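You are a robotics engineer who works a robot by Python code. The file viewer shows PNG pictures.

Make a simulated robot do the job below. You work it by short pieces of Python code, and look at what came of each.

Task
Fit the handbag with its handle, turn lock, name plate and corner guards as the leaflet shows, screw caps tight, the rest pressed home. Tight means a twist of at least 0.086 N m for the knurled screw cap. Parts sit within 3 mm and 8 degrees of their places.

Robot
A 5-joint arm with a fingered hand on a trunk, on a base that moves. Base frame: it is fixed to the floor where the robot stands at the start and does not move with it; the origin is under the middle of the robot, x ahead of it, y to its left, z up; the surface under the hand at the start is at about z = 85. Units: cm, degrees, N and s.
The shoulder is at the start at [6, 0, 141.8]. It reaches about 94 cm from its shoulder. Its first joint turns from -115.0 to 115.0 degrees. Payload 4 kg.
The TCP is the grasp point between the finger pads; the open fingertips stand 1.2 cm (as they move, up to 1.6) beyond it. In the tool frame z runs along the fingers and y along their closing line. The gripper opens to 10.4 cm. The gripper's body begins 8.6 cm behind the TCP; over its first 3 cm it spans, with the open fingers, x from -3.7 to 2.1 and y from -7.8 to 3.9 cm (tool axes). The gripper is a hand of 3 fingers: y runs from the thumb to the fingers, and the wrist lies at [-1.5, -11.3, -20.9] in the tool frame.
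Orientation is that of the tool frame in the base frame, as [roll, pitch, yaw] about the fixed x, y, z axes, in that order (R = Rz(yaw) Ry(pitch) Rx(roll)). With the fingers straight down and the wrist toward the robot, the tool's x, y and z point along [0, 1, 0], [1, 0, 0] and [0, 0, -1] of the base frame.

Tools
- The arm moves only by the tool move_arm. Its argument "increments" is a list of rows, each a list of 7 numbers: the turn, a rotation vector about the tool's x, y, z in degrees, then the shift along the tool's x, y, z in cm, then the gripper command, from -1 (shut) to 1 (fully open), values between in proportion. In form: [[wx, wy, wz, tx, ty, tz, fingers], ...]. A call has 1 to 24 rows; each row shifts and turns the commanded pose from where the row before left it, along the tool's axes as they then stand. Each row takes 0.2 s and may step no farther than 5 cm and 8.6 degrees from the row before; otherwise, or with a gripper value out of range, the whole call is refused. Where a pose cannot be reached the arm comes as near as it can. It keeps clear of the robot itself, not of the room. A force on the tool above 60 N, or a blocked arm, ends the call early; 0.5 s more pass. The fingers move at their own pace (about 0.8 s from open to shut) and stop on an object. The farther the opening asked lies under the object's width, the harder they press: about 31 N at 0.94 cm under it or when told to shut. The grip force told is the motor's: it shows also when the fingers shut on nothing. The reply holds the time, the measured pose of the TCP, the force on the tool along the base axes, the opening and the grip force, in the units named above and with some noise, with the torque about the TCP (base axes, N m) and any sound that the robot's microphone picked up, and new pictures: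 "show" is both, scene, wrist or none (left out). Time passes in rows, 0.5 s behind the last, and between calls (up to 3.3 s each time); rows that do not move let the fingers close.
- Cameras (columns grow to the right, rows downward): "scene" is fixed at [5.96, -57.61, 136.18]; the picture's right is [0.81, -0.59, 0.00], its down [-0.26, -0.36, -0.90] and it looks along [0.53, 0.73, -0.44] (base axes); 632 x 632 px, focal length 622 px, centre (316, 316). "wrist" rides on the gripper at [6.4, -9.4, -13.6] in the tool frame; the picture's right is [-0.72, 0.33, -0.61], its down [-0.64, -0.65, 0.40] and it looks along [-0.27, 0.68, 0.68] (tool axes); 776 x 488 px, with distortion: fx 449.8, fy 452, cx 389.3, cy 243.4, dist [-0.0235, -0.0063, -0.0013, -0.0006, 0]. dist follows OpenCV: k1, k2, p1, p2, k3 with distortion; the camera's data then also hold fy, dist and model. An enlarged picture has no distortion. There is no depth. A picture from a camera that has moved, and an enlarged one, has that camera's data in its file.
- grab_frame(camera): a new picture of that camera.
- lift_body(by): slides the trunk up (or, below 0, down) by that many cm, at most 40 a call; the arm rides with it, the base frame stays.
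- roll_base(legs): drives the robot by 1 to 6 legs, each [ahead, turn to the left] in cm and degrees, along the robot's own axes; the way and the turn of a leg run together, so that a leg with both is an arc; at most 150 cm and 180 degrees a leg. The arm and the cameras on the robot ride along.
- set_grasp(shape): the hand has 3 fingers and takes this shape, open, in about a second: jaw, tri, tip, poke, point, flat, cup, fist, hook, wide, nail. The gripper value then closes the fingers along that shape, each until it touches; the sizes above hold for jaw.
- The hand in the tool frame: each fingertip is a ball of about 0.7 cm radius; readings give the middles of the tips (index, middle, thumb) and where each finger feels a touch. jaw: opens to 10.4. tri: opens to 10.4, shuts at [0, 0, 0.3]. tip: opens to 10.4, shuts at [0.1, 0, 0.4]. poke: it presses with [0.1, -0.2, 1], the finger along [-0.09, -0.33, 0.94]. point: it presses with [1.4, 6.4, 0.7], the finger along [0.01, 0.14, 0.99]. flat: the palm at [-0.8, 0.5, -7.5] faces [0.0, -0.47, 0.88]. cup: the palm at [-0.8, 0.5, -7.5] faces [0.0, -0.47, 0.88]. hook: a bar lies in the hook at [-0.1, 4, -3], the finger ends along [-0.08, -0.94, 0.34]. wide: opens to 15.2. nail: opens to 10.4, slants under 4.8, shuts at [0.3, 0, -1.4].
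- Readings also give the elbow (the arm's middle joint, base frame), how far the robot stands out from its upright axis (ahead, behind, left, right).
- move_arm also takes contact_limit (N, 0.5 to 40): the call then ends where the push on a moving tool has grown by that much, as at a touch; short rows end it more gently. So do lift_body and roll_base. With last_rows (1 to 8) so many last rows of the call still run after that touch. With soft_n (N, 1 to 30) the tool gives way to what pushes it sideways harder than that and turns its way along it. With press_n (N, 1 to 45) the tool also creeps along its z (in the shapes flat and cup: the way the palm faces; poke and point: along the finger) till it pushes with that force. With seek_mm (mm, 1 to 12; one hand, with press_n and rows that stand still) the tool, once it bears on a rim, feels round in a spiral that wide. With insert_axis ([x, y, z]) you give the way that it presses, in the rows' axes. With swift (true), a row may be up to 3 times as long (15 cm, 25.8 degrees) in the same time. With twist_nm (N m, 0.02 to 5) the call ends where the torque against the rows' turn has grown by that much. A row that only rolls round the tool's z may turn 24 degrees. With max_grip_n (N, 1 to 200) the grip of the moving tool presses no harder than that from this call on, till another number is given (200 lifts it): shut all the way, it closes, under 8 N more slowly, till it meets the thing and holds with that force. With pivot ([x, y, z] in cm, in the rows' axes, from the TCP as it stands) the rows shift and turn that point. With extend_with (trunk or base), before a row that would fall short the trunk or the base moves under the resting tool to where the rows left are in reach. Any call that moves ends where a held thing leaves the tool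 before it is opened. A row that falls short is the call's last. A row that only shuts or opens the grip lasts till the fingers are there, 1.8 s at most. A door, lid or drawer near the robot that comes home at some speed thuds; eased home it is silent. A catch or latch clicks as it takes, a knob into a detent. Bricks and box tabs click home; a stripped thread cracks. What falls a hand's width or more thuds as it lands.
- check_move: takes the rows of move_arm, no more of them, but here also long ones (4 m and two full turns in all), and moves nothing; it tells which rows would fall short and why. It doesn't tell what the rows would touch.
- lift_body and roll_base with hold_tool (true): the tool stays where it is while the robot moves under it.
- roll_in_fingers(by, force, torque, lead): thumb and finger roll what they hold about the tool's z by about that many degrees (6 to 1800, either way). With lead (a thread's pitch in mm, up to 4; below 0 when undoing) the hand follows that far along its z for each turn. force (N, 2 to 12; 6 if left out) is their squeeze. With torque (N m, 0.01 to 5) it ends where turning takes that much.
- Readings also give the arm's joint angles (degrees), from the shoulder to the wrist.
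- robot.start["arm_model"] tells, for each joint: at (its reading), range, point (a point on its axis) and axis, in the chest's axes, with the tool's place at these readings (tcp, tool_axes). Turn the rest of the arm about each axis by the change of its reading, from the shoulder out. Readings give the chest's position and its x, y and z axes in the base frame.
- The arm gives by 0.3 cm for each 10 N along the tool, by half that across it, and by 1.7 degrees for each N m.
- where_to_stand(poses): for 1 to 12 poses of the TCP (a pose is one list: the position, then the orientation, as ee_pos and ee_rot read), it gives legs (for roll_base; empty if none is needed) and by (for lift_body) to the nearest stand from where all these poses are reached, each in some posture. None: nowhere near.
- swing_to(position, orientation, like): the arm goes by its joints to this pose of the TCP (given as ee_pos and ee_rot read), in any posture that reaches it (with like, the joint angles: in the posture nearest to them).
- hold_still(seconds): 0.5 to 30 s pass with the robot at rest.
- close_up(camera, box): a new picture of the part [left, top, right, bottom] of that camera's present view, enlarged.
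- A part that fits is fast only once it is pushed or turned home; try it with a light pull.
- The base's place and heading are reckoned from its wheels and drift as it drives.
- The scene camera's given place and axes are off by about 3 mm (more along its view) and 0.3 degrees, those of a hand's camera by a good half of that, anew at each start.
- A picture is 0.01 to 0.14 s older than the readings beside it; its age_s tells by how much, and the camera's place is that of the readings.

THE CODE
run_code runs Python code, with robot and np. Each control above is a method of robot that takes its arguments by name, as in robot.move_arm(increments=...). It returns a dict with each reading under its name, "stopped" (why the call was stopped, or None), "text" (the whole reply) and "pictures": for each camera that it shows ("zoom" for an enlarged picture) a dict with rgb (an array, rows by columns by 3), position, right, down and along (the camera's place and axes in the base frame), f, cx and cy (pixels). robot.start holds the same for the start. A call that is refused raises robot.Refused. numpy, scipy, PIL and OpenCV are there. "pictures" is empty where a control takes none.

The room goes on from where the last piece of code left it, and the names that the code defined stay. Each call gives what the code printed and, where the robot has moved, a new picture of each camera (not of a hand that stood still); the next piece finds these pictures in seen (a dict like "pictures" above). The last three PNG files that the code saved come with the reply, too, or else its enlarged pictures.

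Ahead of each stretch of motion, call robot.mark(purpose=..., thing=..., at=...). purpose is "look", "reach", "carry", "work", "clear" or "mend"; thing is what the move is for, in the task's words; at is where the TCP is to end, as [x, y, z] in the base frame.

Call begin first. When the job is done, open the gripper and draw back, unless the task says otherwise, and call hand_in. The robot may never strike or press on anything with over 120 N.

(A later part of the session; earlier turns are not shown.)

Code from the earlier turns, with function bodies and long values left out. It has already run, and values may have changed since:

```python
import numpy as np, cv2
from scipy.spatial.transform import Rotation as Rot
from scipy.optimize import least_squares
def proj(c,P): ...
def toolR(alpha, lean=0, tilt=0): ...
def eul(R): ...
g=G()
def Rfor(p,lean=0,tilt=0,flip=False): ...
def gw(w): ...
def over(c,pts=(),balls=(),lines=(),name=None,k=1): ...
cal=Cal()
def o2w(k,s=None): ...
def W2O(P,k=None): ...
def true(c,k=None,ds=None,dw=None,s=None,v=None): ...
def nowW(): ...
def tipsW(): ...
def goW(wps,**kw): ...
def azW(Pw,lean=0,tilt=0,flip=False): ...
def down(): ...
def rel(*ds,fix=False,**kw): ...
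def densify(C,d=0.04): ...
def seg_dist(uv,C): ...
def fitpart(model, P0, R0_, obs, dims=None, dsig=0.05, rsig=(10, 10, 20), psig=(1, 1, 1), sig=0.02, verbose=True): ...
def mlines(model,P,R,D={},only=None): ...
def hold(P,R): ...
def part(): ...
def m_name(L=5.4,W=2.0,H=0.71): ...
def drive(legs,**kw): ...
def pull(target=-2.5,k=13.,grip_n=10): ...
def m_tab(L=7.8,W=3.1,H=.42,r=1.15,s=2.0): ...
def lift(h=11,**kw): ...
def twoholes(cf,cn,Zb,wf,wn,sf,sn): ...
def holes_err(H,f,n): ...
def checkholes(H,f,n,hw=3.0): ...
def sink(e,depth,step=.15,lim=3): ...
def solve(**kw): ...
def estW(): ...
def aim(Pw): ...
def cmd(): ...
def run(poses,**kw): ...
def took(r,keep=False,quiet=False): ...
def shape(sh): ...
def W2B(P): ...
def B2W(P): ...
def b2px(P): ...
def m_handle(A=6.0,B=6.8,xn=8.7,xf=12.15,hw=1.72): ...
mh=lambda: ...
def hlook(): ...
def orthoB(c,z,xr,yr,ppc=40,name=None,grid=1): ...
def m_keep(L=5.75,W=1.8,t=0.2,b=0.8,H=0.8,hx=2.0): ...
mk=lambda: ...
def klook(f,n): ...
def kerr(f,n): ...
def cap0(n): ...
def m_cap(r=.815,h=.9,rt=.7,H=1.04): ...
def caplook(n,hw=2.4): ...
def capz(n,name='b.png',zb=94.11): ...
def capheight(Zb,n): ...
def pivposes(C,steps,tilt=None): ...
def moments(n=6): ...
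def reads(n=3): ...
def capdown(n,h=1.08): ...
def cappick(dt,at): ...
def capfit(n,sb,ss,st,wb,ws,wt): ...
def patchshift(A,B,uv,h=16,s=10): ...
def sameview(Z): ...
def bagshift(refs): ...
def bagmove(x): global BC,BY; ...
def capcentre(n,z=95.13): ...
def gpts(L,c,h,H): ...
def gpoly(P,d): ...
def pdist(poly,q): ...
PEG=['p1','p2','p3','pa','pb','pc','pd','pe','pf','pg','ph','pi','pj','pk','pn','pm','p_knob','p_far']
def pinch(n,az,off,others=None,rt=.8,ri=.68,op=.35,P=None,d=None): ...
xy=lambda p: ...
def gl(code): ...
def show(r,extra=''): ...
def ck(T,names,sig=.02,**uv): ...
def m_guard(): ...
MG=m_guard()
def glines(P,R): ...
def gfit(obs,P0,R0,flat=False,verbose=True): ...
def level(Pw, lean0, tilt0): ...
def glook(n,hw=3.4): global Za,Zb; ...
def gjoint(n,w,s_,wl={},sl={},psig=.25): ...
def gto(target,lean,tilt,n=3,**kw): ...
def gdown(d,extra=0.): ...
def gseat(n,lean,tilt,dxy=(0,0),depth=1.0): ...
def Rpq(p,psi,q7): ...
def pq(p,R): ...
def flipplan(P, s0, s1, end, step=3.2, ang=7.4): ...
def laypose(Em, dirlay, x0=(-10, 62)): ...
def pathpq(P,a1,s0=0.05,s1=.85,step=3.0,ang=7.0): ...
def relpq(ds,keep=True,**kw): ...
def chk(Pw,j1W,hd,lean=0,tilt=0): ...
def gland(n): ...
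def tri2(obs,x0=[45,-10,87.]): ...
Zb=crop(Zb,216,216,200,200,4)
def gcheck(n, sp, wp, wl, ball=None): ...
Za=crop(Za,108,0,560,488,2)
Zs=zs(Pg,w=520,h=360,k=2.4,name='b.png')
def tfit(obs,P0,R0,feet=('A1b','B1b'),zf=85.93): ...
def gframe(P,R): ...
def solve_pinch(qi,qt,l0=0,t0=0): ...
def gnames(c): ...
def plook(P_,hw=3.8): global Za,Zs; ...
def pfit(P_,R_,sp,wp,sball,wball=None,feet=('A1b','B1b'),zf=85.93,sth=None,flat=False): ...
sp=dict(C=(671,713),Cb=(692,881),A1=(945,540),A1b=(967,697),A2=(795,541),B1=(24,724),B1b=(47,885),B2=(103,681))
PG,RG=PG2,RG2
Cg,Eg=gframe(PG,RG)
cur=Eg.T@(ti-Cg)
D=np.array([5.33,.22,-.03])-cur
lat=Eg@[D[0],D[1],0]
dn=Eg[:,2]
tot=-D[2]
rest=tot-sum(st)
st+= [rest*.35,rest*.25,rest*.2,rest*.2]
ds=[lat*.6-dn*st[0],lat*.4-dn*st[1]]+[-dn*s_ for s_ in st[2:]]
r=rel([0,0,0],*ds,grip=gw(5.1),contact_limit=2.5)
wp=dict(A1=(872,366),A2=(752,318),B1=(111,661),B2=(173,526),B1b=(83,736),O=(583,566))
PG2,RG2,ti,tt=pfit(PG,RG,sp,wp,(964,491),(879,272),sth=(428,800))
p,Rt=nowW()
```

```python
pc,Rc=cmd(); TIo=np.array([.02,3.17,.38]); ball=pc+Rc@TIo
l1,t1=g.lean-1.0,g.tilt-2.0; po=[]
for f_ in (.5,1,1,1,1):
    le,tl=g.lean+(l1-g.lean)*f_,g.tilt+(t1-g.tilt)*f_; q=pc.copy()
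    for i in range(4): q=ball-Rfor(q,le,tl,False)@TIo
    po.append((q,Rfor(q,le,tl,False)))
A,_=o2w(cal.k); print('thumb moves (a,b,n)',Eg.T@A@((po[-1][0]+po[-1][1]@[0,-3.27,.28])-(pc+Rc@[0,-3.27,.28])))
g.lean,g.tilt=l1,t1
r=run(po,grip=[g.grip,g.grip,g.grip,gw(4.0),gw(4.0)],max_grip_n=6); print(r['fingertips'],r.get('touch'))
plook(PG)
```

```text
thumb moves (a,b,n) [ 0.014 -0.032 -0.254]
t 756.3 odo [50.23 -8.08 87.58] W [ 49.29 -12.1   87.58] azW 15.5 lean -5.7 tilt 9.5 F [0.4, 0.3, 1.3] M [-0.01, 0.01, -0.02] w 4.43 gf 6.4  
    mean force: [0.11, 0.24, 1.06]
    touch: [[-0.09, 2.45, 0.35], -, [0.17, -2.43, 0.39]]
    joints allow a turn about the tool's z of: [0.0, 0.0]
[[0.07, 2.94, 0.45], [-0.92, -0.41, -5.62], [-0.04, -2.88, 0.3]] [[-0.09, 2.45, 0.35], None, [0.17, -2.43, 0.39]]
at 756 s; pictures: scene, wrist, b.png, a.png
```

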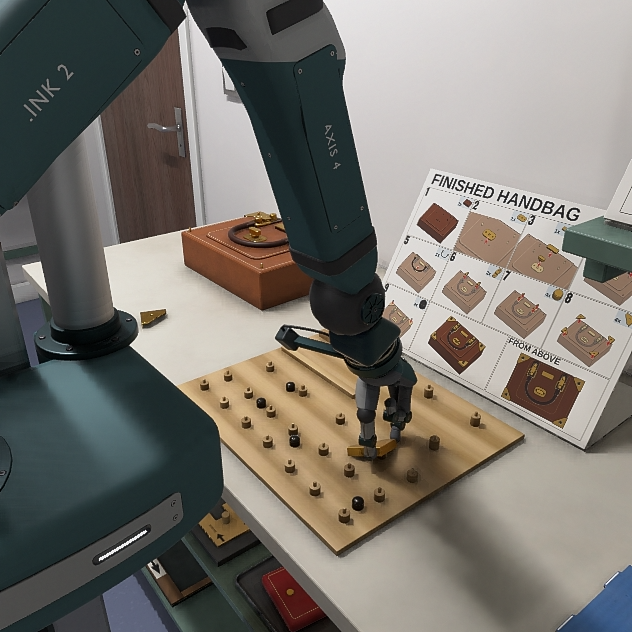

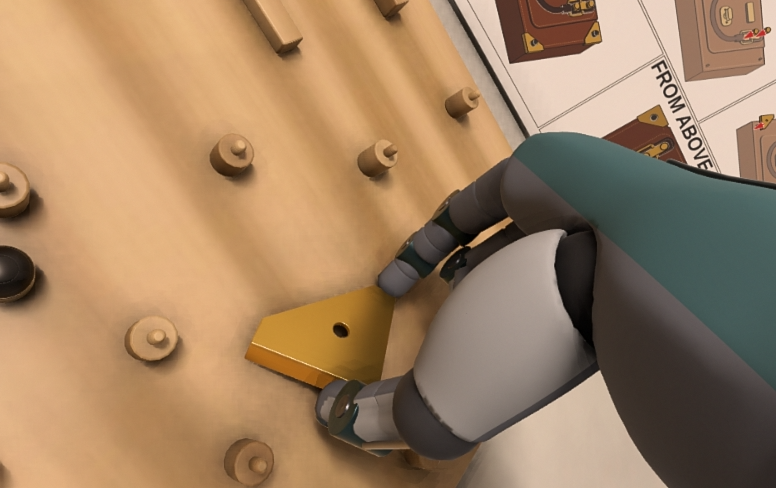

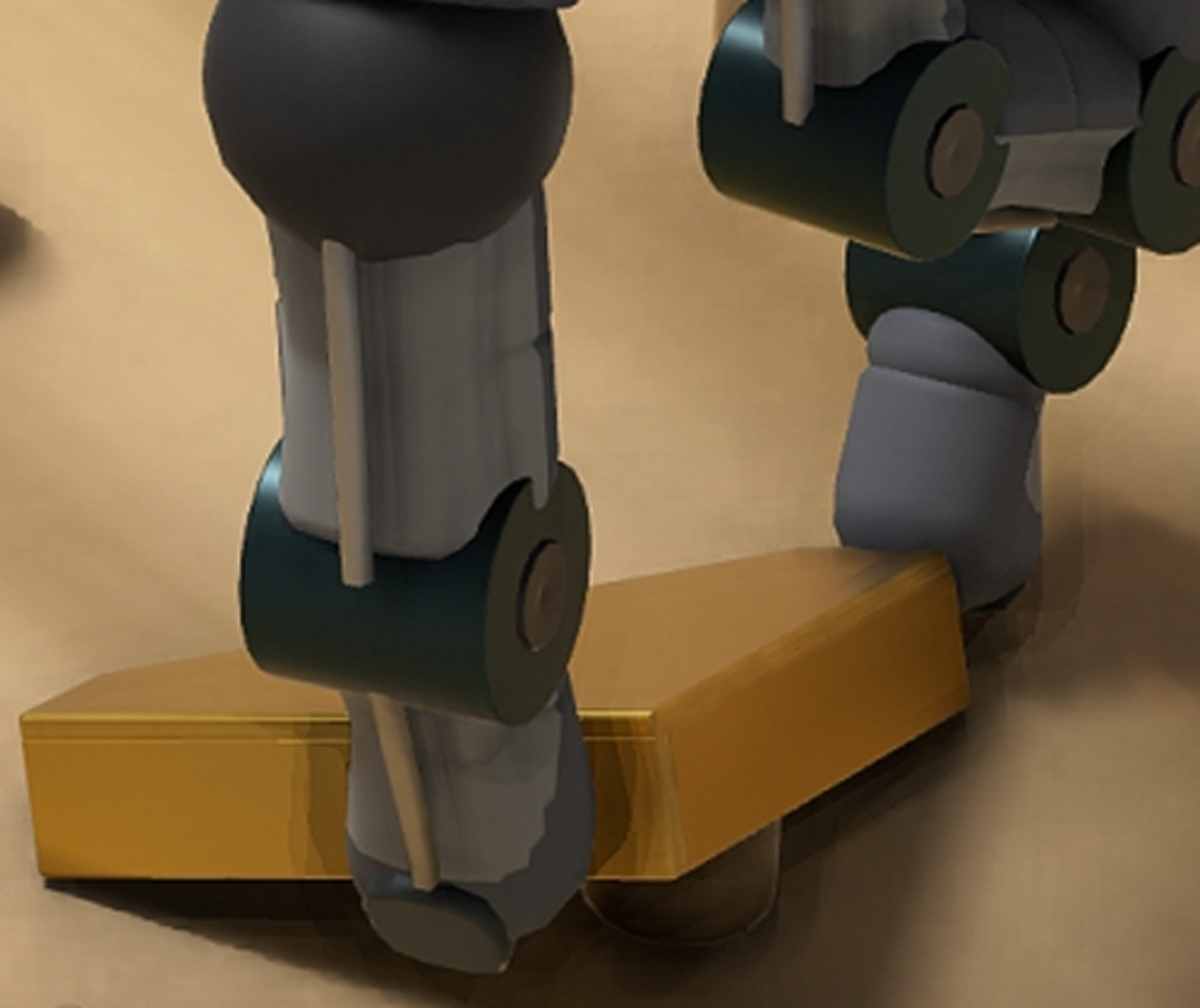

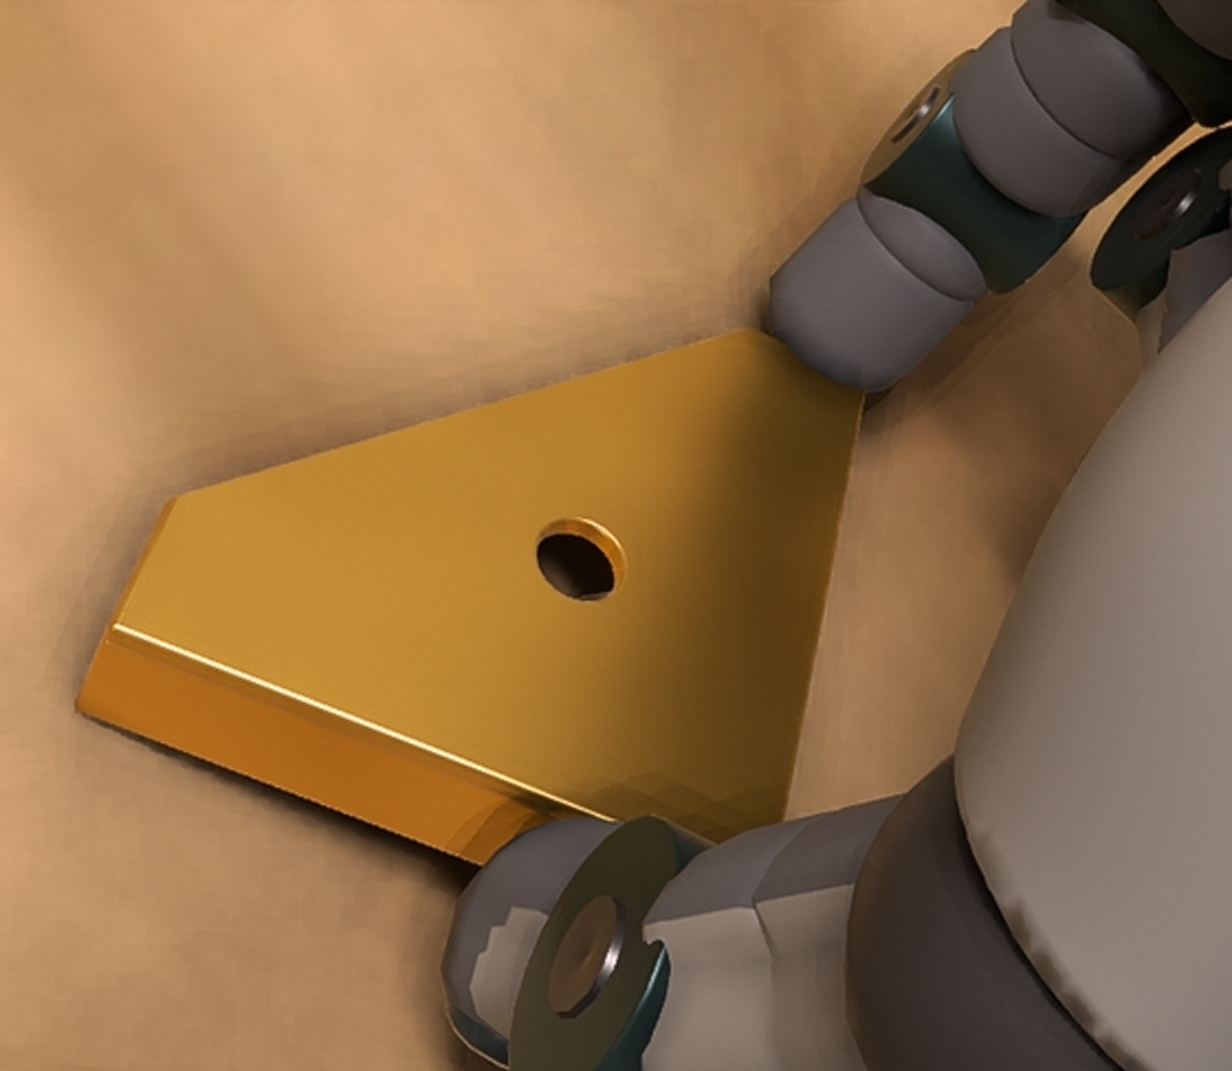

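```python
sp=dict(C=(659,712),Cb=(679,879),A1=(947,551),A1b=(970,706),A2=(800,548),B1=(19,716),B1b=(40,876),B2=(101,673))
wp=dict(A1=(865,381),A2=(752,327),B1=(111,626),B2=(175,496),B1b=(74,708),O=(582,558))
PG2,RG2,ti,tt=pfit(PG,RG,sp,wp,(938,517),(857,309),sth=(472,832))
hold(PG2,RG2)
robot.mark(purpose='carry',thing='corner guard',at=[float(v) for v in W2O(cal.L['cnr_t']+[0.5,0,0])])
r=rel([0,0,.15],[0,0,.2],[0,0,.25],[0,0,.25],[0,0,.15],grip=gw(4.0),max_grip_n=6); print(r['fingertips'],r.get('touch'))
glook('cnr')
```

```text
guard [ 48.222 -11.075  87.179] [  -0.1  -27.7 -110.5] rms 0.87 hand off [-0.07  0.06 -0.07] tip dev [ 0.03 -0.02 -0.02] TCP [ 49.17 -12.01  87.45]
 index a,b,n [5.16 0.28 0.03] z 86.63  thumb [-0.6   1.06 -0.65] z 87.67 ball res [ 1.8 -0.3 -1.5  0.4  0.3 -0.3]
in hand [ 1.269 -0.644  0.333] part rpy now [  -0.116  -27.747 -110.493] tool az 15.5
t 757.8 odo [50.26 -7.92 88.53] W [ 49.34 -11.94  88.53] azW 15.5 lean -5.7 tilt 9.5 F [0.1, 0.1, -0.5] M [-0.01, 0.02, 0.04] w 3.76 gf 1.0  
    touch: [[-0.47, 2.67, 1.07], -, [-0.13, -2.02, 0.49]]
    joints allow a turn about the tool's z of: [0.0, 0.0]
[[0.03, 2.57, 0.48], [-0.9, -0.42, -5.25], [-0.05, -2.71, 0.37]] [[-0.47, 2.67, 1.07], None, [-0.13, -2.02, 0.49]]
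at 758 s; pictures: scene, wrist, a.png, b.png
```

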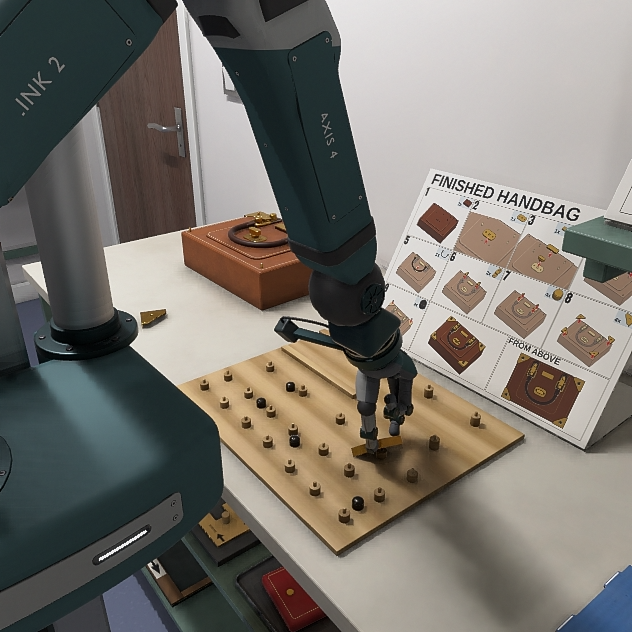

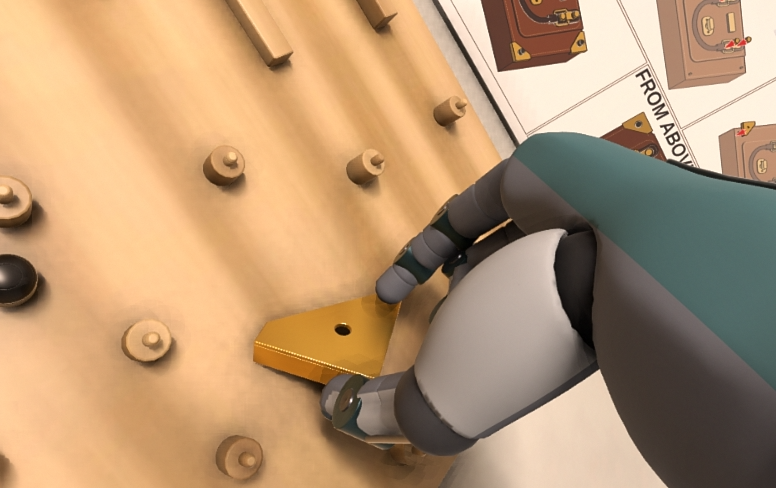

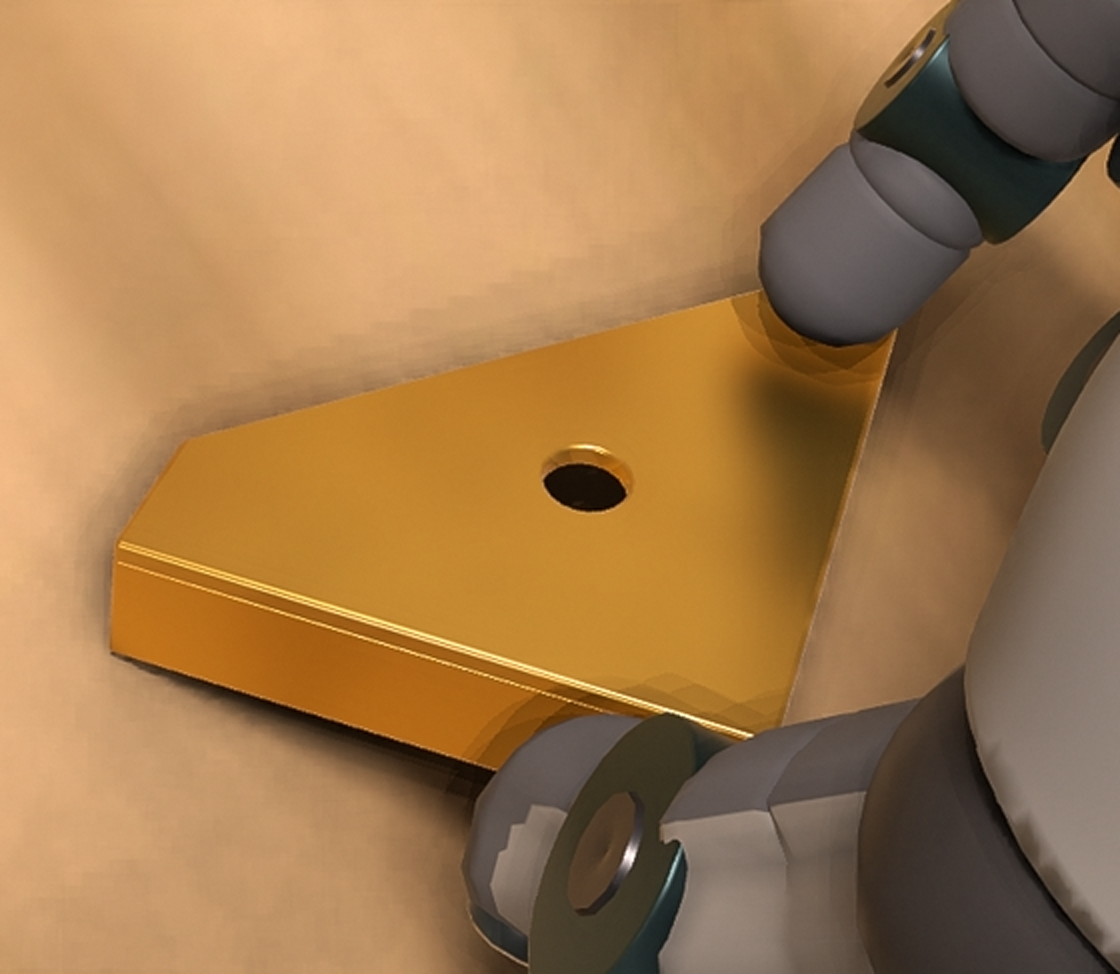

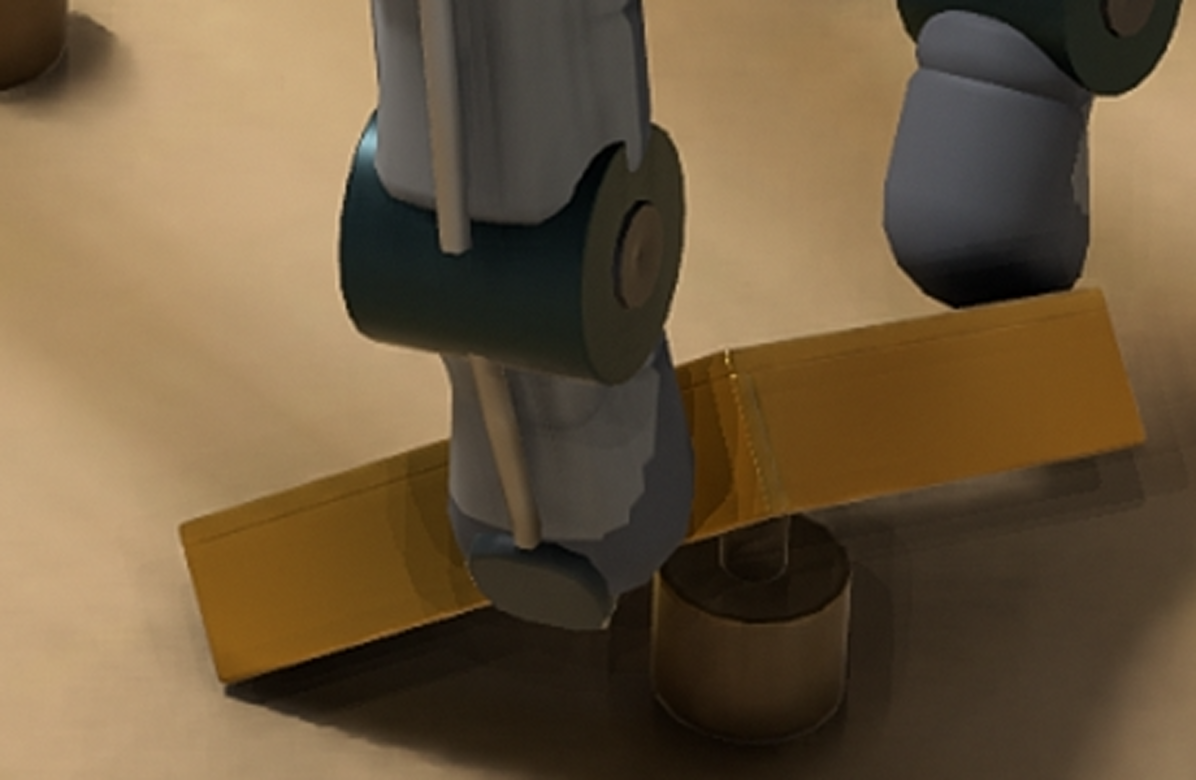

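```python
sp=dict(C=(727,349),Cb=(779,517),A1=(1100,289),A1b=(1146,442),B1=(178,526),B1b=(223,684))
wp=dict(B1=(117,543),B2=(189,439),B1b=(110,653),O=(588,478))
Pn,Rn=gfit([(true(Zb),sp),(true(Za),wp)],PG2,RG2)
Pn2,Rn2=tfit([(true(Zb),sp)],Pn,Rn,feet=('B1b',))
for P_,R_ in ((Pn,Rn),(Pn2,Rn2)):
    print({k:(P_+R_@MG[k]).round(2).tolist() for k in ('C','Cb','A1','A1b','A2','B1','B1b','B2','O')})
    Cg,Eg=gframe(P_,R_); print('pin',(Eg.T@(cal.L['ph']-Cg)).round(2),'tilt',np.degrees(np.arccos(R_[2,2])).round(1))
    p,Rt=nowW()
    for nm,t in (('idx',[.03,2.57,.4]),('th',[-.03,-2.68,.3]),('idx touch',[-.47,2.67,1.07]),('th touch',[-.13,-2.02,.49])): print(nm,(Eg.T@(p+Rt@t-Cg)).round(2),(p+Rt@t).round(2))
over(true(Zb),lines=glines(Pn2,Rn2),pts=[cal.L['ph']],name='b.png'); over(true(Za),lines=glines(Pn2,Rn2),pts=[cal.L['ph']],name='a.png')
```

```text
guard [ 48.612 -11.318  87.615] rpy [   9.9  -43.7 -119.6] rms 0.047 max 0.120
[ 48.629 -11.251  87.544] [   9.8  -43.9 -119.3] rms 0.012
{'C': [47.68, -12.96, 89.42], 'Cb': [47.48, -13.68, 88.66], 'A1': [51.84, -12.16, 87.57], 'A1b': [51.64, -12.88, 86.81], 'A2': [51.42, -11.41, 86.96], 'B1': [45.85, -9.65, 86.76], 'B1b': [45.65, -10.37, 86.0], 'B2': [46.8, -9.47, 86.34], 'O': [48.61, -11.32, 87.62]}
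pin [ 1.71  1.22 -0.79] tilt 44.6
idx [4.49 0.54 0.56] [ 51.61 -11.42  87.71]
th [-0.6   0.91 -0.65] [ 46.65 -12.85  88.68]
idx touch [ 4.78  0.45 -0.23] [ 51.76 -11.97  87.08]
th touch [ 0.09  0.86 -0.7 ] [ 47.28 -12.8   88.39]
{'C': [47.71, -12.89, 89.36], 'Cb': [47.51, -13.62, 88.6], 'A1': [51.86, -12.08, 87.49], 'A1b': [51.66, -12.81, 86.73], 'A2': [51.44, -11.33, 86.88], 'B1': [45.86, -9.6, 86.69], 'B1b': [45.66, -10.32, 85.93], 'B2': [46.81, -9.41, 86.26], 'O': [48.63, -11.25, 87.54]}
pin [ 1.65  1.14 -0.79] tilt 44.7
idx [4.43 0.44 0.56] [ 51.61 -11.42  87.71]
th [-0.66  0.84 -0.65] [ 46.65 -12.85  88.68]
idx touch [ 4.72  0.36 -0.23] [ 51.76 -11.97  87.08]
th touch [ 0.03  0.79 -0.7 ] [ 47.28 -12.8   88.39]
at 758 s; pictures: b.png, a.png
```

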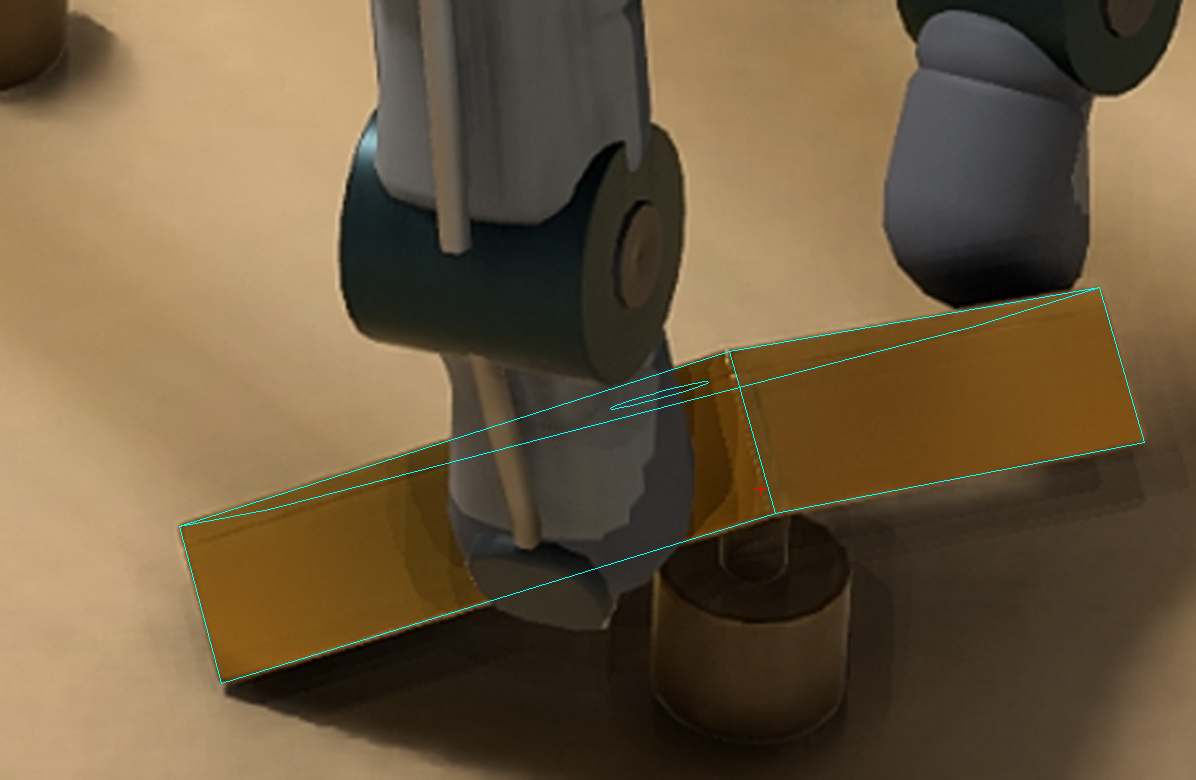

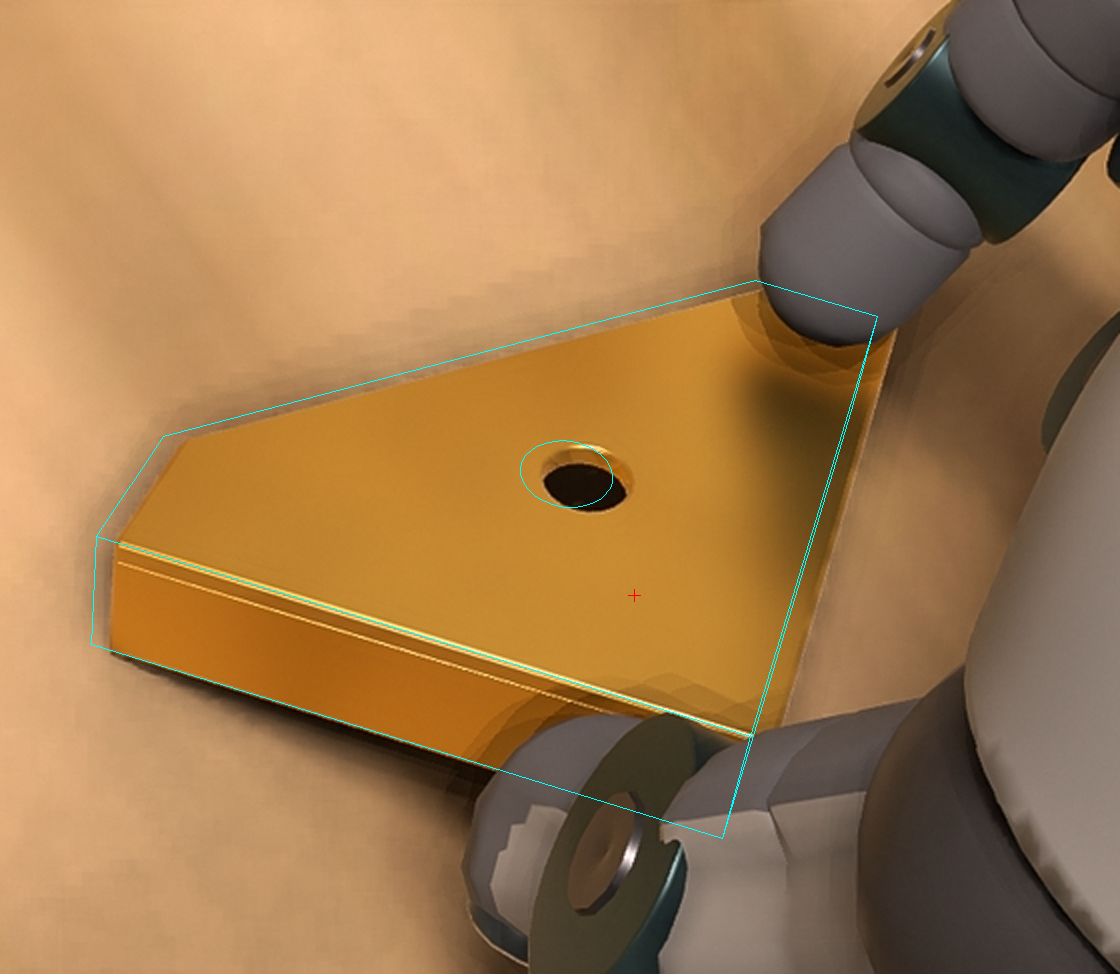

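```python
v_=np.array([np.cos(np.radians(98)),np.sin(np.radians(98)),0])
robot.mark(purpose='mend',thing='corner guard',at=[float(v) for v in W2O(nowW()[0]+v_*3.3-[0,0,.7])])
r=rel(v_*.2,v_*.4,v_*.5,v_*.5,v_*.5,v_*.5-[0,0,.1],v_*.4-[0,0,.2],v_*.3-[0,0,.2],[0,0,-.15],grip=gw(4.0),max_grip_n=6,contact_limit=2.5); print(r['fingertips'],r.get('touch'))
Pq=Pn2+v_*3.3; plook(Pq-[0,0,.6],hw=4.4)
```

```text
t 758.9 odo [50.12 -7.56 88.46] W [ 49.23 -11.57  88.46] azW 16.0 lean -5.6 tilt 9.5 F [-1.1, 0.2, -0.2] M [0.0, -0.02, 0.01] w 4.00 gf 0.1 STOP: stopped in row 3: the held thing left the tool; the commanded pose is now the measured one 
    joints allow a turn about the tool's z of: [0.0, 0.0]
    stopped in row 3: the held thing left the tool; the commanded pose is now the measured one
Traceback (most recent call last):
  File "code336", line 3, in <module>
    r=rel(v_*.2,v_*.4,v_*.5,v_*.5,v_*.5,v_*.5-[0,0,.1],v_*.4-[0,0,.2],v_*.3-[0,0,.2],[0,0,-.15],grip=gw(4.0),max_grip_n=6,contact_limit=2.5); print(r['fingertips'],r.get('touch'))
  File "code57", line 7, in rel
    try: return run(poses,**kw)
                ~~~^^^^^^^^^^^^
RuntimeError: unexpected stop
at 759 s; pictures: scene, wrist
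```

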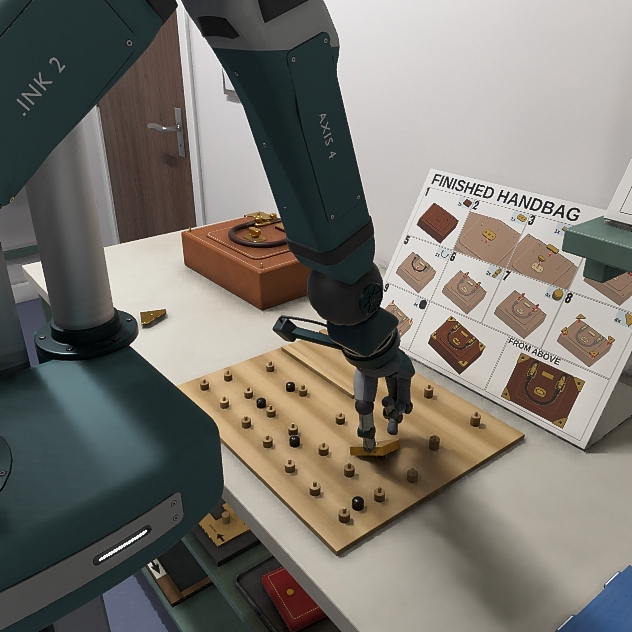

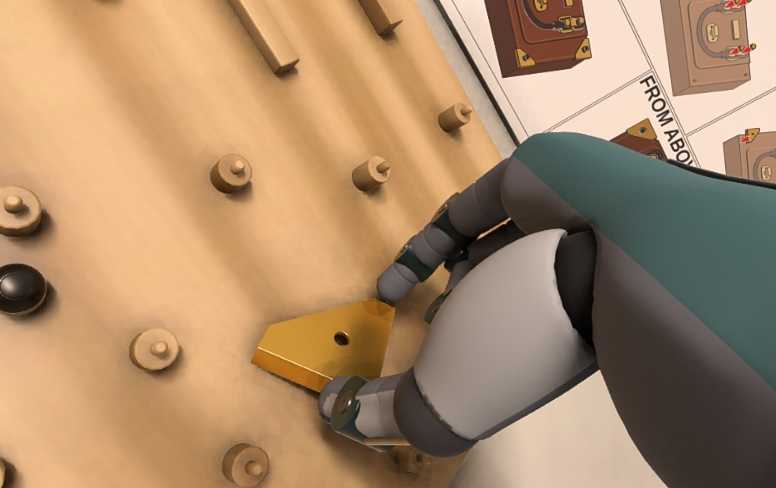

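```python
plook(PG,hw=4.0); print(g.st['text'])
```

```text
time_s: 758.9
ee_pos: [50.12, -7.56, 88.46]
ee_rot: [-170.5, 5.5, 111.7]
force: [-1.1, 0.2, -0.2]
moment: [0.0, -0.02, 0.01]
gripper_width: 4.0
grasp_force: 0.1
shape: tip
fingertips: [[-0.03, 2.73, 0.42], [-0.88, -0.37, -4.69], [0.08, -2.76, 0.33]]
joint angles: [-93.0, 40.3, 0.0, 120.5, 0.0, -8.6, -11.8]
elbow: [27.81, -12.84, 143.29]
joints allow a turn about the tool's z of: [0.0, 0.0]
trunk travel left (down, up): [-71.1, 27.9]
robot x, y, heading: [2.41, -11.71, -81.9]
stands out: [28.6, 28.6, 53.4, 32.6]
chest position: [2.67, -11.65, 119.91]
chest axes: [[0.1423, -0.9898, 0.0001], [0.9898, 0.1423, -0.0002], [0.0002, 0.0001, 1.0]]
stops so far: 1
stopped in row 3: the held thing left the tool; the commanded pose is now the measured one
at 759 s; pictures: b.png, a.png
```

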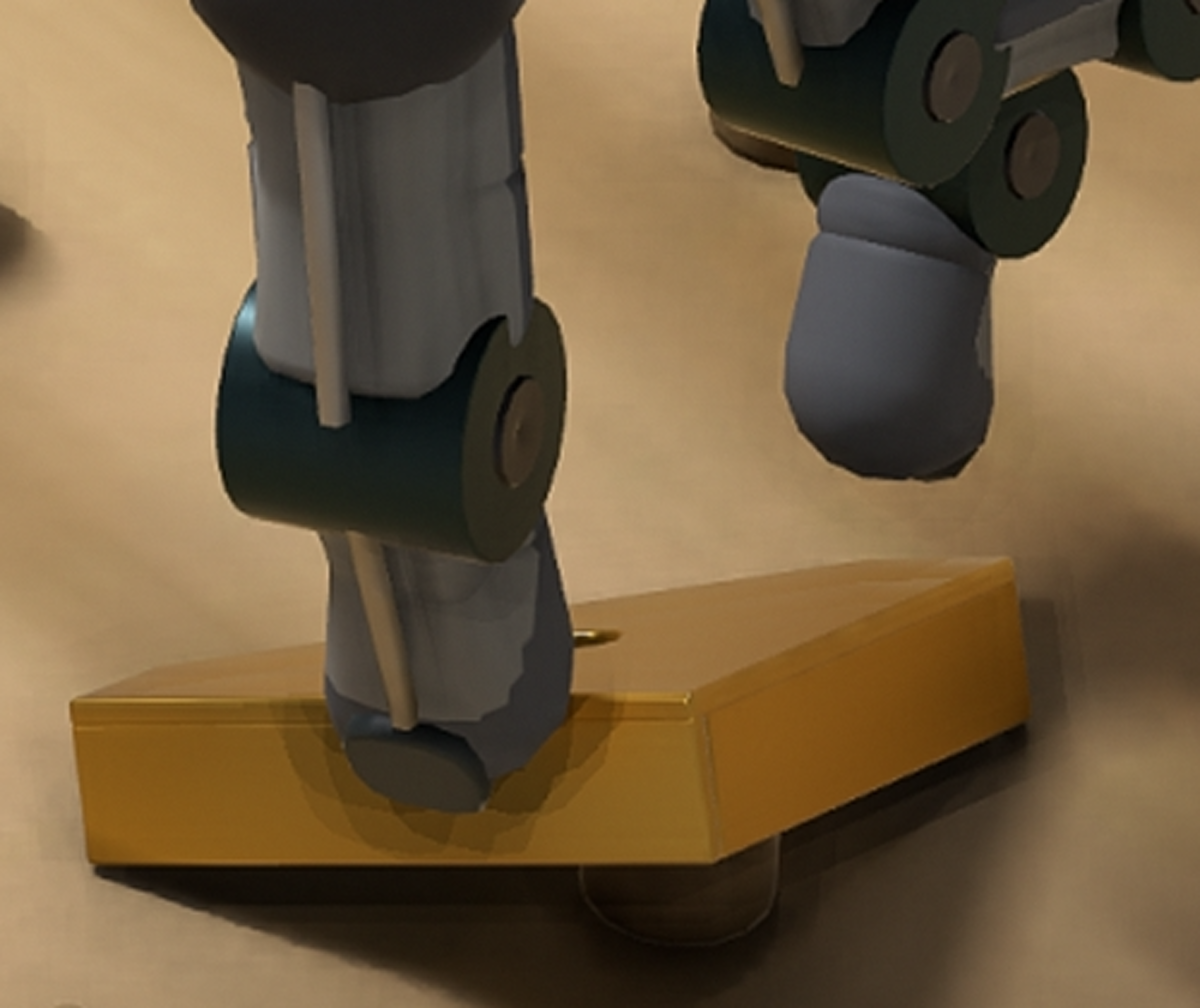

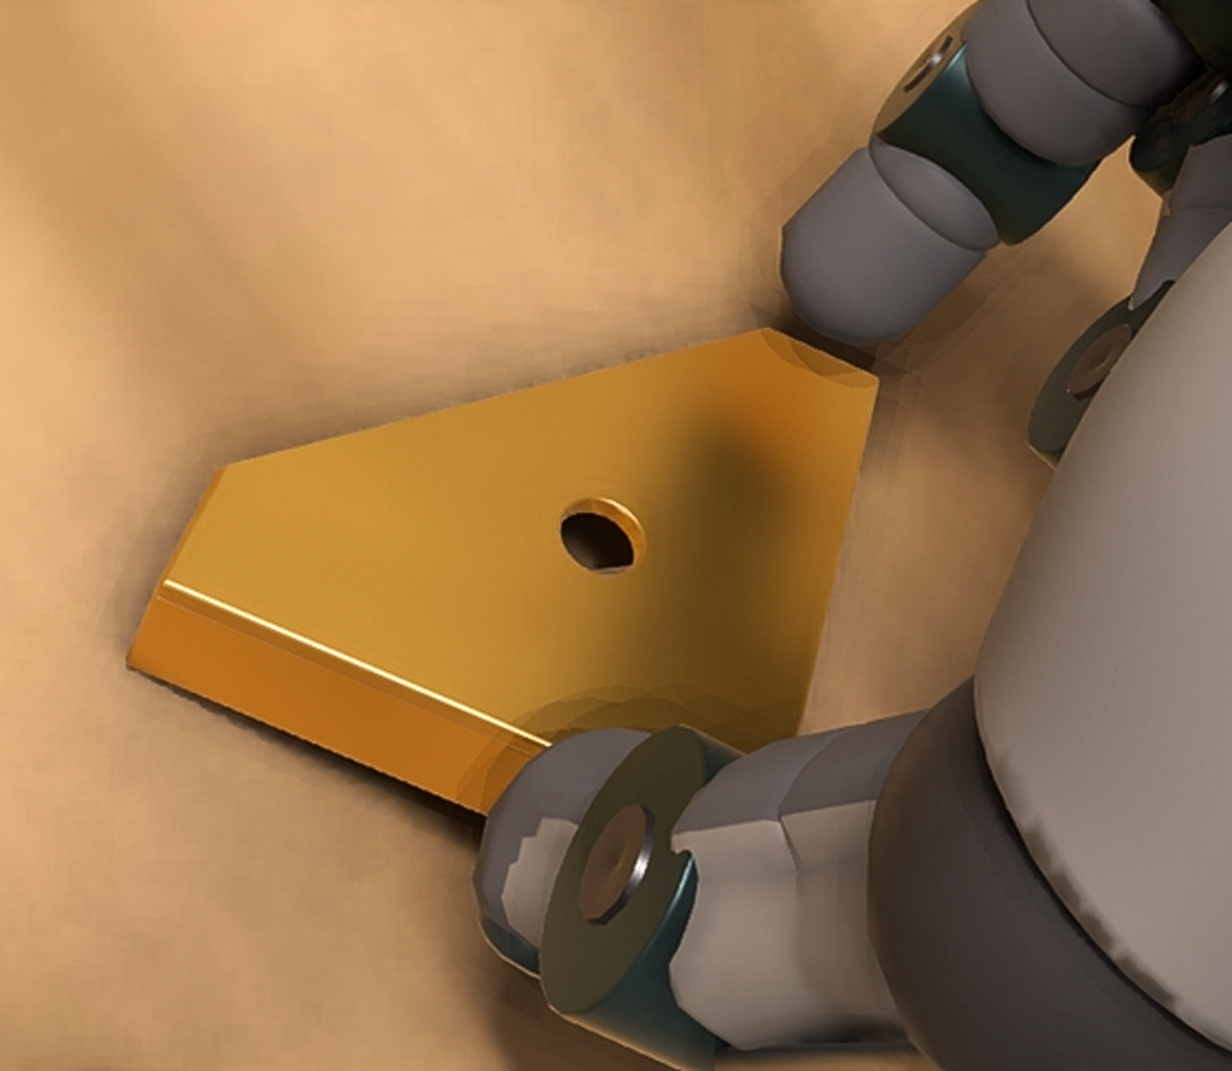

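```python
sp=dict(C=(695,691),Cb=(716,863),A1=(1013,558),A1b=(1031,720),A2=(869,559),B1=(70,701),B1b=(88,863),B2=(155,667))
wp=dict(A1=(879,377),A2=(767,327),B1=(162,581),B2=(225,466),B1b=(125,665),O=(604,535))
PG,RG,ti,tt=pfit(PG,RG,sp,wp,(890,377),(869,256),sth=(450,672))
Cg,Eg=gframe(PG,RG); print({k:(PG+RG@MG[k]).round(2).tolist() for k in ('C','Cb','A1','A1b','A2','B1','B1b','B2','O')})
print('pin',(Eg.T@(cal.L['ph']-Cg)).round(2),Eg.T.round(3))
print({p:cal.L[p].round(1).tolist() for p in PEG+['b3','b4']})
```

```text
guard [ 48.536 -11.243  87.183] [  -0.1  -30.1 -112.8] rms 0.69 hand off [ 0.01 -0.12 -0.05] tip dev [ 0.01  0.02 -0.03] TCP [ 49.15 -11.58  88.41]
 index a,b,n [4.58 0.71 1.17] z 87.63  thumb [-0.83  1.24  0.3 ] z 88.61 ball res [ 1.   0.  -1.3  0.3  0.6 -0.8]
{'C': [47.66, -13.33, 88.49], 'Cb': [47.45, -13.82, 87.57], 'A1': [51.77, -11.99, 86.85], 'A1b': [51.56, -12.48, 85.93], 'A2': [51.33, -11.11, 86.48], 'B1': [45.74, -9.45, 86.86], 'B1b': [45.53, -9.94, 85.94], 'B2': [46.68, -9.15, 86.49], 'O': [48.54, -11.24, 87.18]}
pin [ 1.47  0.82 -0.24] [[ 0.889  0.289 -0.356]
 [-0.414  0.839 -0.353]
 [ 0.196  0.461  0.865]]
{'p1': [48.7, 4.9, 87.5], 'p2': [42.2, 3.3, 87.5], 'p3': [48.9, -3.6, 87.3], 'pa': [38.2, 3.1, 87.5], 'pb': [38.4, -2.1, 87.5], 'pc': [42.4, -1.9, 87.4], 'pd': [43.2, -7.5, 87.4], 'pe': [38.0, -7.6, 87.5], 'pf': [38.2, -12.6, 87.5], 'pg': [43.3, -12.5, 87.4], 'ph': [48.6, -12.3, 87.5], 'pi': [48.9, -17.6, 87.4], 'pj': [43.5, -17.8, 87.5], 'pk': [38.2, -18.0, 87.5], 'pn': [55.2, -15.0, 87.9], 'pm': [62.9, -6.3, 87.9], 'p_knob': [54.9, -6.5, 87.9], 'p_far': [63.1, -14.7, 87.9], 'b3': [41.3, -3.9, 87.0], 'b4': [40.7, -17.3, 87.0]}
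at 759 s; pictures: none, as the robot has not moved
```

```python
seen_=set()
for r_ in g.log:
    if r_['shape']=='nail':
        k_=round(r_['gripper_width']*3)
        tc=r_.get('touch')
        if k_ in seen_ and not (tc and r_['grasp_force']<1): continue
        seen_.add(k_); print(r_['time_s'],'w',r_['gripper_width'],'gf',r_['grasp_force'],r_['fingertips'],tc,np.round(r_['ee_rot'],0))
p0,R0_=cmd()
for w_ in (6.5,6,5.5,5.2,4.8,4.4,4):
    print(w_,robot.check_move(increments=[[0,0,0,0,0,0,float(gw(w_))]])['text'].replace('\n',' | ')[:260])
```

```text
93.3 w 9.31 gf 0.1 [[0.03, 5.74, 0.35], [-0.95, -0.3, -4.7], [0.0, -5.91, 0.22]] None [-180.  -20.   18.]
95.2 w 3.41 gf 3.9 [[0.22, 2.29, -1.44], [-0.93, -0.36, -4.67], [0.25, -2.54, -1.57]] None [-180.  -20.   18.]
121.7 w 2.87 gf 0.0 [[0.23, 2.01, -1.4], [-0.95, -0.44, -4.81], [0.14, -2.29, -1.41]] None [-180.   -0.   42.]
123.4 w 2.85 gf 0.1 [[0.17, 2.05, -1.42], [-0.92, -0.34, -4.6], [0.13, -2.16, -1.52]] [[-0.22, 3.85, -1.43], None, None] [180.  -0.  42.]
124.7 w 2.28 gf 0.0 [[0.24, 1.86, -1.46], [-0.92, -0.34, -4.6], [0.29, -1.92, -1.45]] [[0.65, 1.41, -0.56], None, None] [-180.   -0.   42.]
125.8 w 2.28 gf 0.2 [[0.18, 1.91, -1.4], [-0.92, -0.34, -4.6], [0.29, -1.92, -1.45]] [[0.58, 1.52, -0.68], None, None] [180.  -0.  42.]
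128.7 w 2.27 gf 0.2 [[0.2, 1.89, -1.22], [-0.92, -0.34, -4.6], [0.3, -1.92, -1.55]] [None, None, [-0.36, -4.47, -1.17]] [-180.   -0.   42.]
130.7 w 1.55 gf 6.2 [[0.31, 1.46, -1.47], [-0.88, -0.33, -5.78], [0.28, -1.66, -1.55]] [[-0.05, 1.0, -1.0], None, [0.05, -1.05, -0.89]] [-180.   -0.   42.]
134.5 w 1.49 gf 5.7 [[0.29, 1.5, -1.22], [-0.88, -0.33, -5.78], [0.28, -1.66, -1.55]] [[-0.03, 0.99, -0.87], None, [-0.03, -1.07, -0.97]] [180.  -0.  42.]
224.8 w 9.88 gf 0.1 [[-0.08, 5.91, 0.21], [-0.91, -0.29, -4.45], [0.03, -5.87, 0.22]] None [-180.    0.   91.]
227.5 w 9.8 gf 0.1 [[-0.08, 5.91, 0.21], [-0.91, -0.32, -4.72], [0.03, -5.88, 0.06]] None [-180.   -0.   91.]
232.8 w 1.95 gf 0.1 [[0.31, 1.64, -1.45], [-0.89, -0.38, -4.72], [0.18, -1.7, -1.46]] None [-180.    0.   77.]
235.4 w 1.95 gf 0.1 [[0.31, 1.64, -1.45], [-0.89, -0.38, -4.72], [0.18, -1.7, -1.46]] [[0.66, 1.3, -0.71], None, None] [-180.    0.   77.]
266.9 w 2.12 gf 0.0 [[0.26, 1.81, -1.34], [-0.87, -0.37, -4.72], [0.26, -1.89, -1.41]] [[0.55, 1.44, -0.64], None, None] [178.   9.  92.]
269.1 w 1.1 gf 2.9 [[0.36, 1.23, -1.35], [-0.88, -0.3, -5.58], [0.32, -1.51, -1.52]] [[-0.11, 0.7, -0.76], None, [-0.15, -1.06, -0.7]] [178.   9.  92.]
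273.4 w 1.96 gf 0.0 [[0.33, 1.77, -1.24], [-1.03, -0.34, -4.68], [0.31, -1.83, -1.45]] [None, None, [0.17, -1.84, -0.69]] [178.   0.  80.]
315.8 w 1.84 gf 0.1 [[0.72, 1.57, -1.34], [-0.81, -0.35, -5.13], [-0.09, -1.66, -1.52]] [None, None, [0.07, -0.88, -1.49]] [180.  -0.  94.]
480.9 w 0.79 gf 3.6 [[0.28, 1.14, -1.32], [-0.92, -0.27, -5.47], [0.33, -1.32, -1.49]] [[0.03, 0.57, -0.76], None, [0.16, -0.9, -0.84]] [177.   0. 105.]
557.3 w 2.1 gf 0.1 [[0.3, 1.68, -1.52], [-0.87, -0.43, -4.76], [0.43, -1.47, -1.84]] [[-0.01, 1.5, -0.84], None, [-0.05, -1.64, -1.0]] [177. -10.  38.]
559.7 w 1.99 gf 0.2 [[0.27, 1.73, -1.32], [-0.84, -0.46, -4.66], [0.26, -1.85, -1.45]] [None, None, [-0.63, -4.4, -1.51]] [177. -10.  36.]
641.9 w 4.16 gf 0.0 [[0.13, 2.75, -1.42], [-0.98, -0.27, -4.68], [0.14, -2.83, -1.39]] None [-180.  -22.   10.]
6.5 every row is in reach | fingertips at the last pose, as now bent (base frame): [[52.6, -6.7, 87.7], [50.7, -7.9, 93.3], [47.5, -8.6, 88.7]]
6 every row is in reach | fingertips at the last pose, as now bent (base frame): [[52.6, -6.7, 87.7], [50.7, -7.9, 93.3], [47.5, -8.6, 88.7]]
5.5 every row is in reach | fingertips at the last pose, as now bent (base frame): [[52.6, -6.7, 87.7], [50.7, -7.9, 93.3], [47.5, -8.6, 88.7]]
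5.2 every row is in reach | fingertips at the last pose, as now bent (base frame): [[52.6, -6.7, 87.7], [50.7, -7.9, 93.3], [47.5, -8.6, 88.7]]
4.8 every row is in reach | fingertips at the last pose, as now bent (base frame): [[52.6, -6.7, 87.7], [50.7, -7.9, 93.3], [47.5, -8.6, 88.7]]
4.4 every row is in reach | fingertips at the last pose, as now bent (base frame): [[52.6, -6.7, 87.7], [50.7, -7.9, 93.3], [47.5, -8.6, 88.7]]
4 every row is in reach | fingertips at the last pose, as now bent (base frame): [[52.6, -6.7, 87.7], [50.7, -7.9, 93.3], [47.5, -8.6, 88.7]]
at 759 s; pictures: scene, wrist
```

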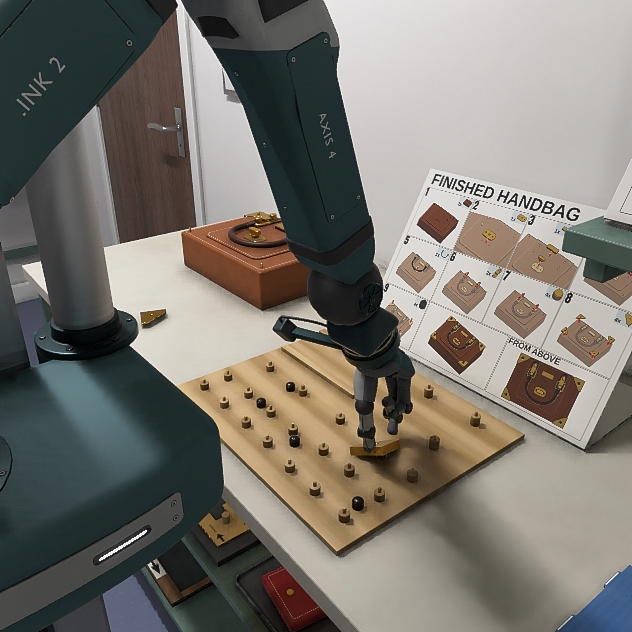

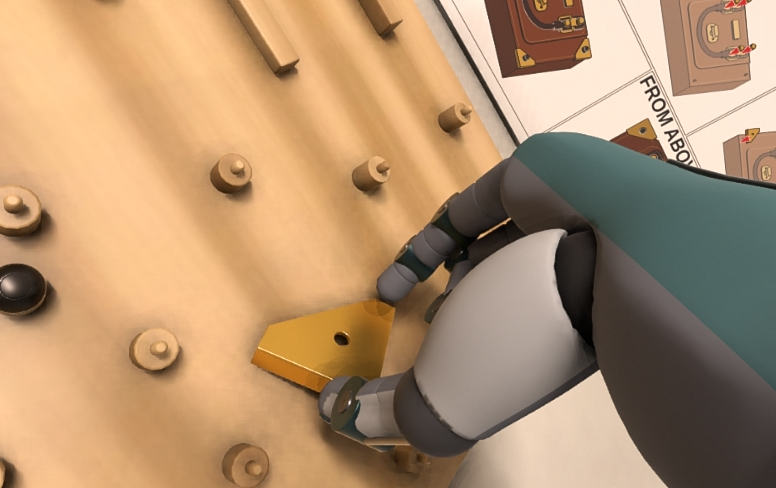

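```python
NI=np.array([.17,2.80,-1.42]); NT=np.array([.15,-2.88,-1.45])
def solve_pinch(qi,qt,TI_=NI,TT_=NT,l0=0,t0=0):
    d=(qi-qt)/np.linalg.norm(qi-qt); dt=(TI_-TT_)/np.linalg.norm(TI_-TT_)
    def ps(x):
        p=(qi+qt)/2
        for i in range(3): R=toolR(azW(p,*x),*x); p=qi-R@TI_
        return p,R
    so=least_squares(lambda x:ps(x)[1]@dt-d,[l0,t0]); return so.x,*ps(so.x)
qi=Cg+Eg@[5.1,.6,.16]; qt=Cg+Eg@[-.6,1.25,-.3]
x,pT,RT=solve_pinch(qi,qt); print(x,pT,qi,qt,'az',azW(pT,*x))
robot.mark(purpose='mend',thing='corner guard',at=[float(v) for v in W2O(pT)])
shape('nail')
g.lean,g.tilt=map(float,x); hv=pT+Eg[:,2]*1.9+[0,0,.4]; print(hv,nowW()[0])
r=goW([(hv,g.lean,g.tilt)],grip=gw(4.9))
r=rel([0,0,0],[0,0,0],grip=gw(4.9)) if abs(r['gripper_width']-4.9)>.25 else r
print(r['fingertips'])
plook(PG+[0,0,.6],hw=4.4)
```

```text
[-3.954 13.752] [ 49.066 -12.247  85.908] [ 51.974 -11.278  86.607] [ 46.548 -12.592  88.006] az 13.428778753817722
t 759.8 odo [50.12 -7.56 88.46] W [ 49.23 -11.57  88.46] azW 16.0 lean -5.6 tilt 9.5 F [0.3, 0.1, 0.0] M [-0.03, 0.0, 0.0] w 9.54 gf 0.1  
[ 49.439 -11.371  87.952] [ 49.151 -11.46   88.462]
t 760.7 odo [50.42 -7.49 88.  ] W [ 49.53 -11.52  88.  ] azW 14.4 lean -4.0 tilt 13.8 F [0.6, 0.0, -0.2] M [-0.01, 0.02, 0.02] w 6.37 gf 3.3  
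    joints allow a turn about the tool's z of: [0.0, 0.0]
t 761.7 odo [50.43 -7.48 88.01] W [ 49.54 -11.51  88.01] azW 14.4 lean -4.0 tilt 13.8 F [-0.1, 0.4, 0.5] M [-0.03, -0.01, 0.0] w 4.97 gf 0.0  
    mean force: [0.1, -0.34, -0.02]
    joints allow a turn about the tool's z of: [0.0, 0.0]
[[0.12, 3.1, -1.3], [-0.88, -0.37, -4.69], [-0.05, -3.12, -1.37]]
at 762 s; pictures: scene, wrist, b.png, a.png
```

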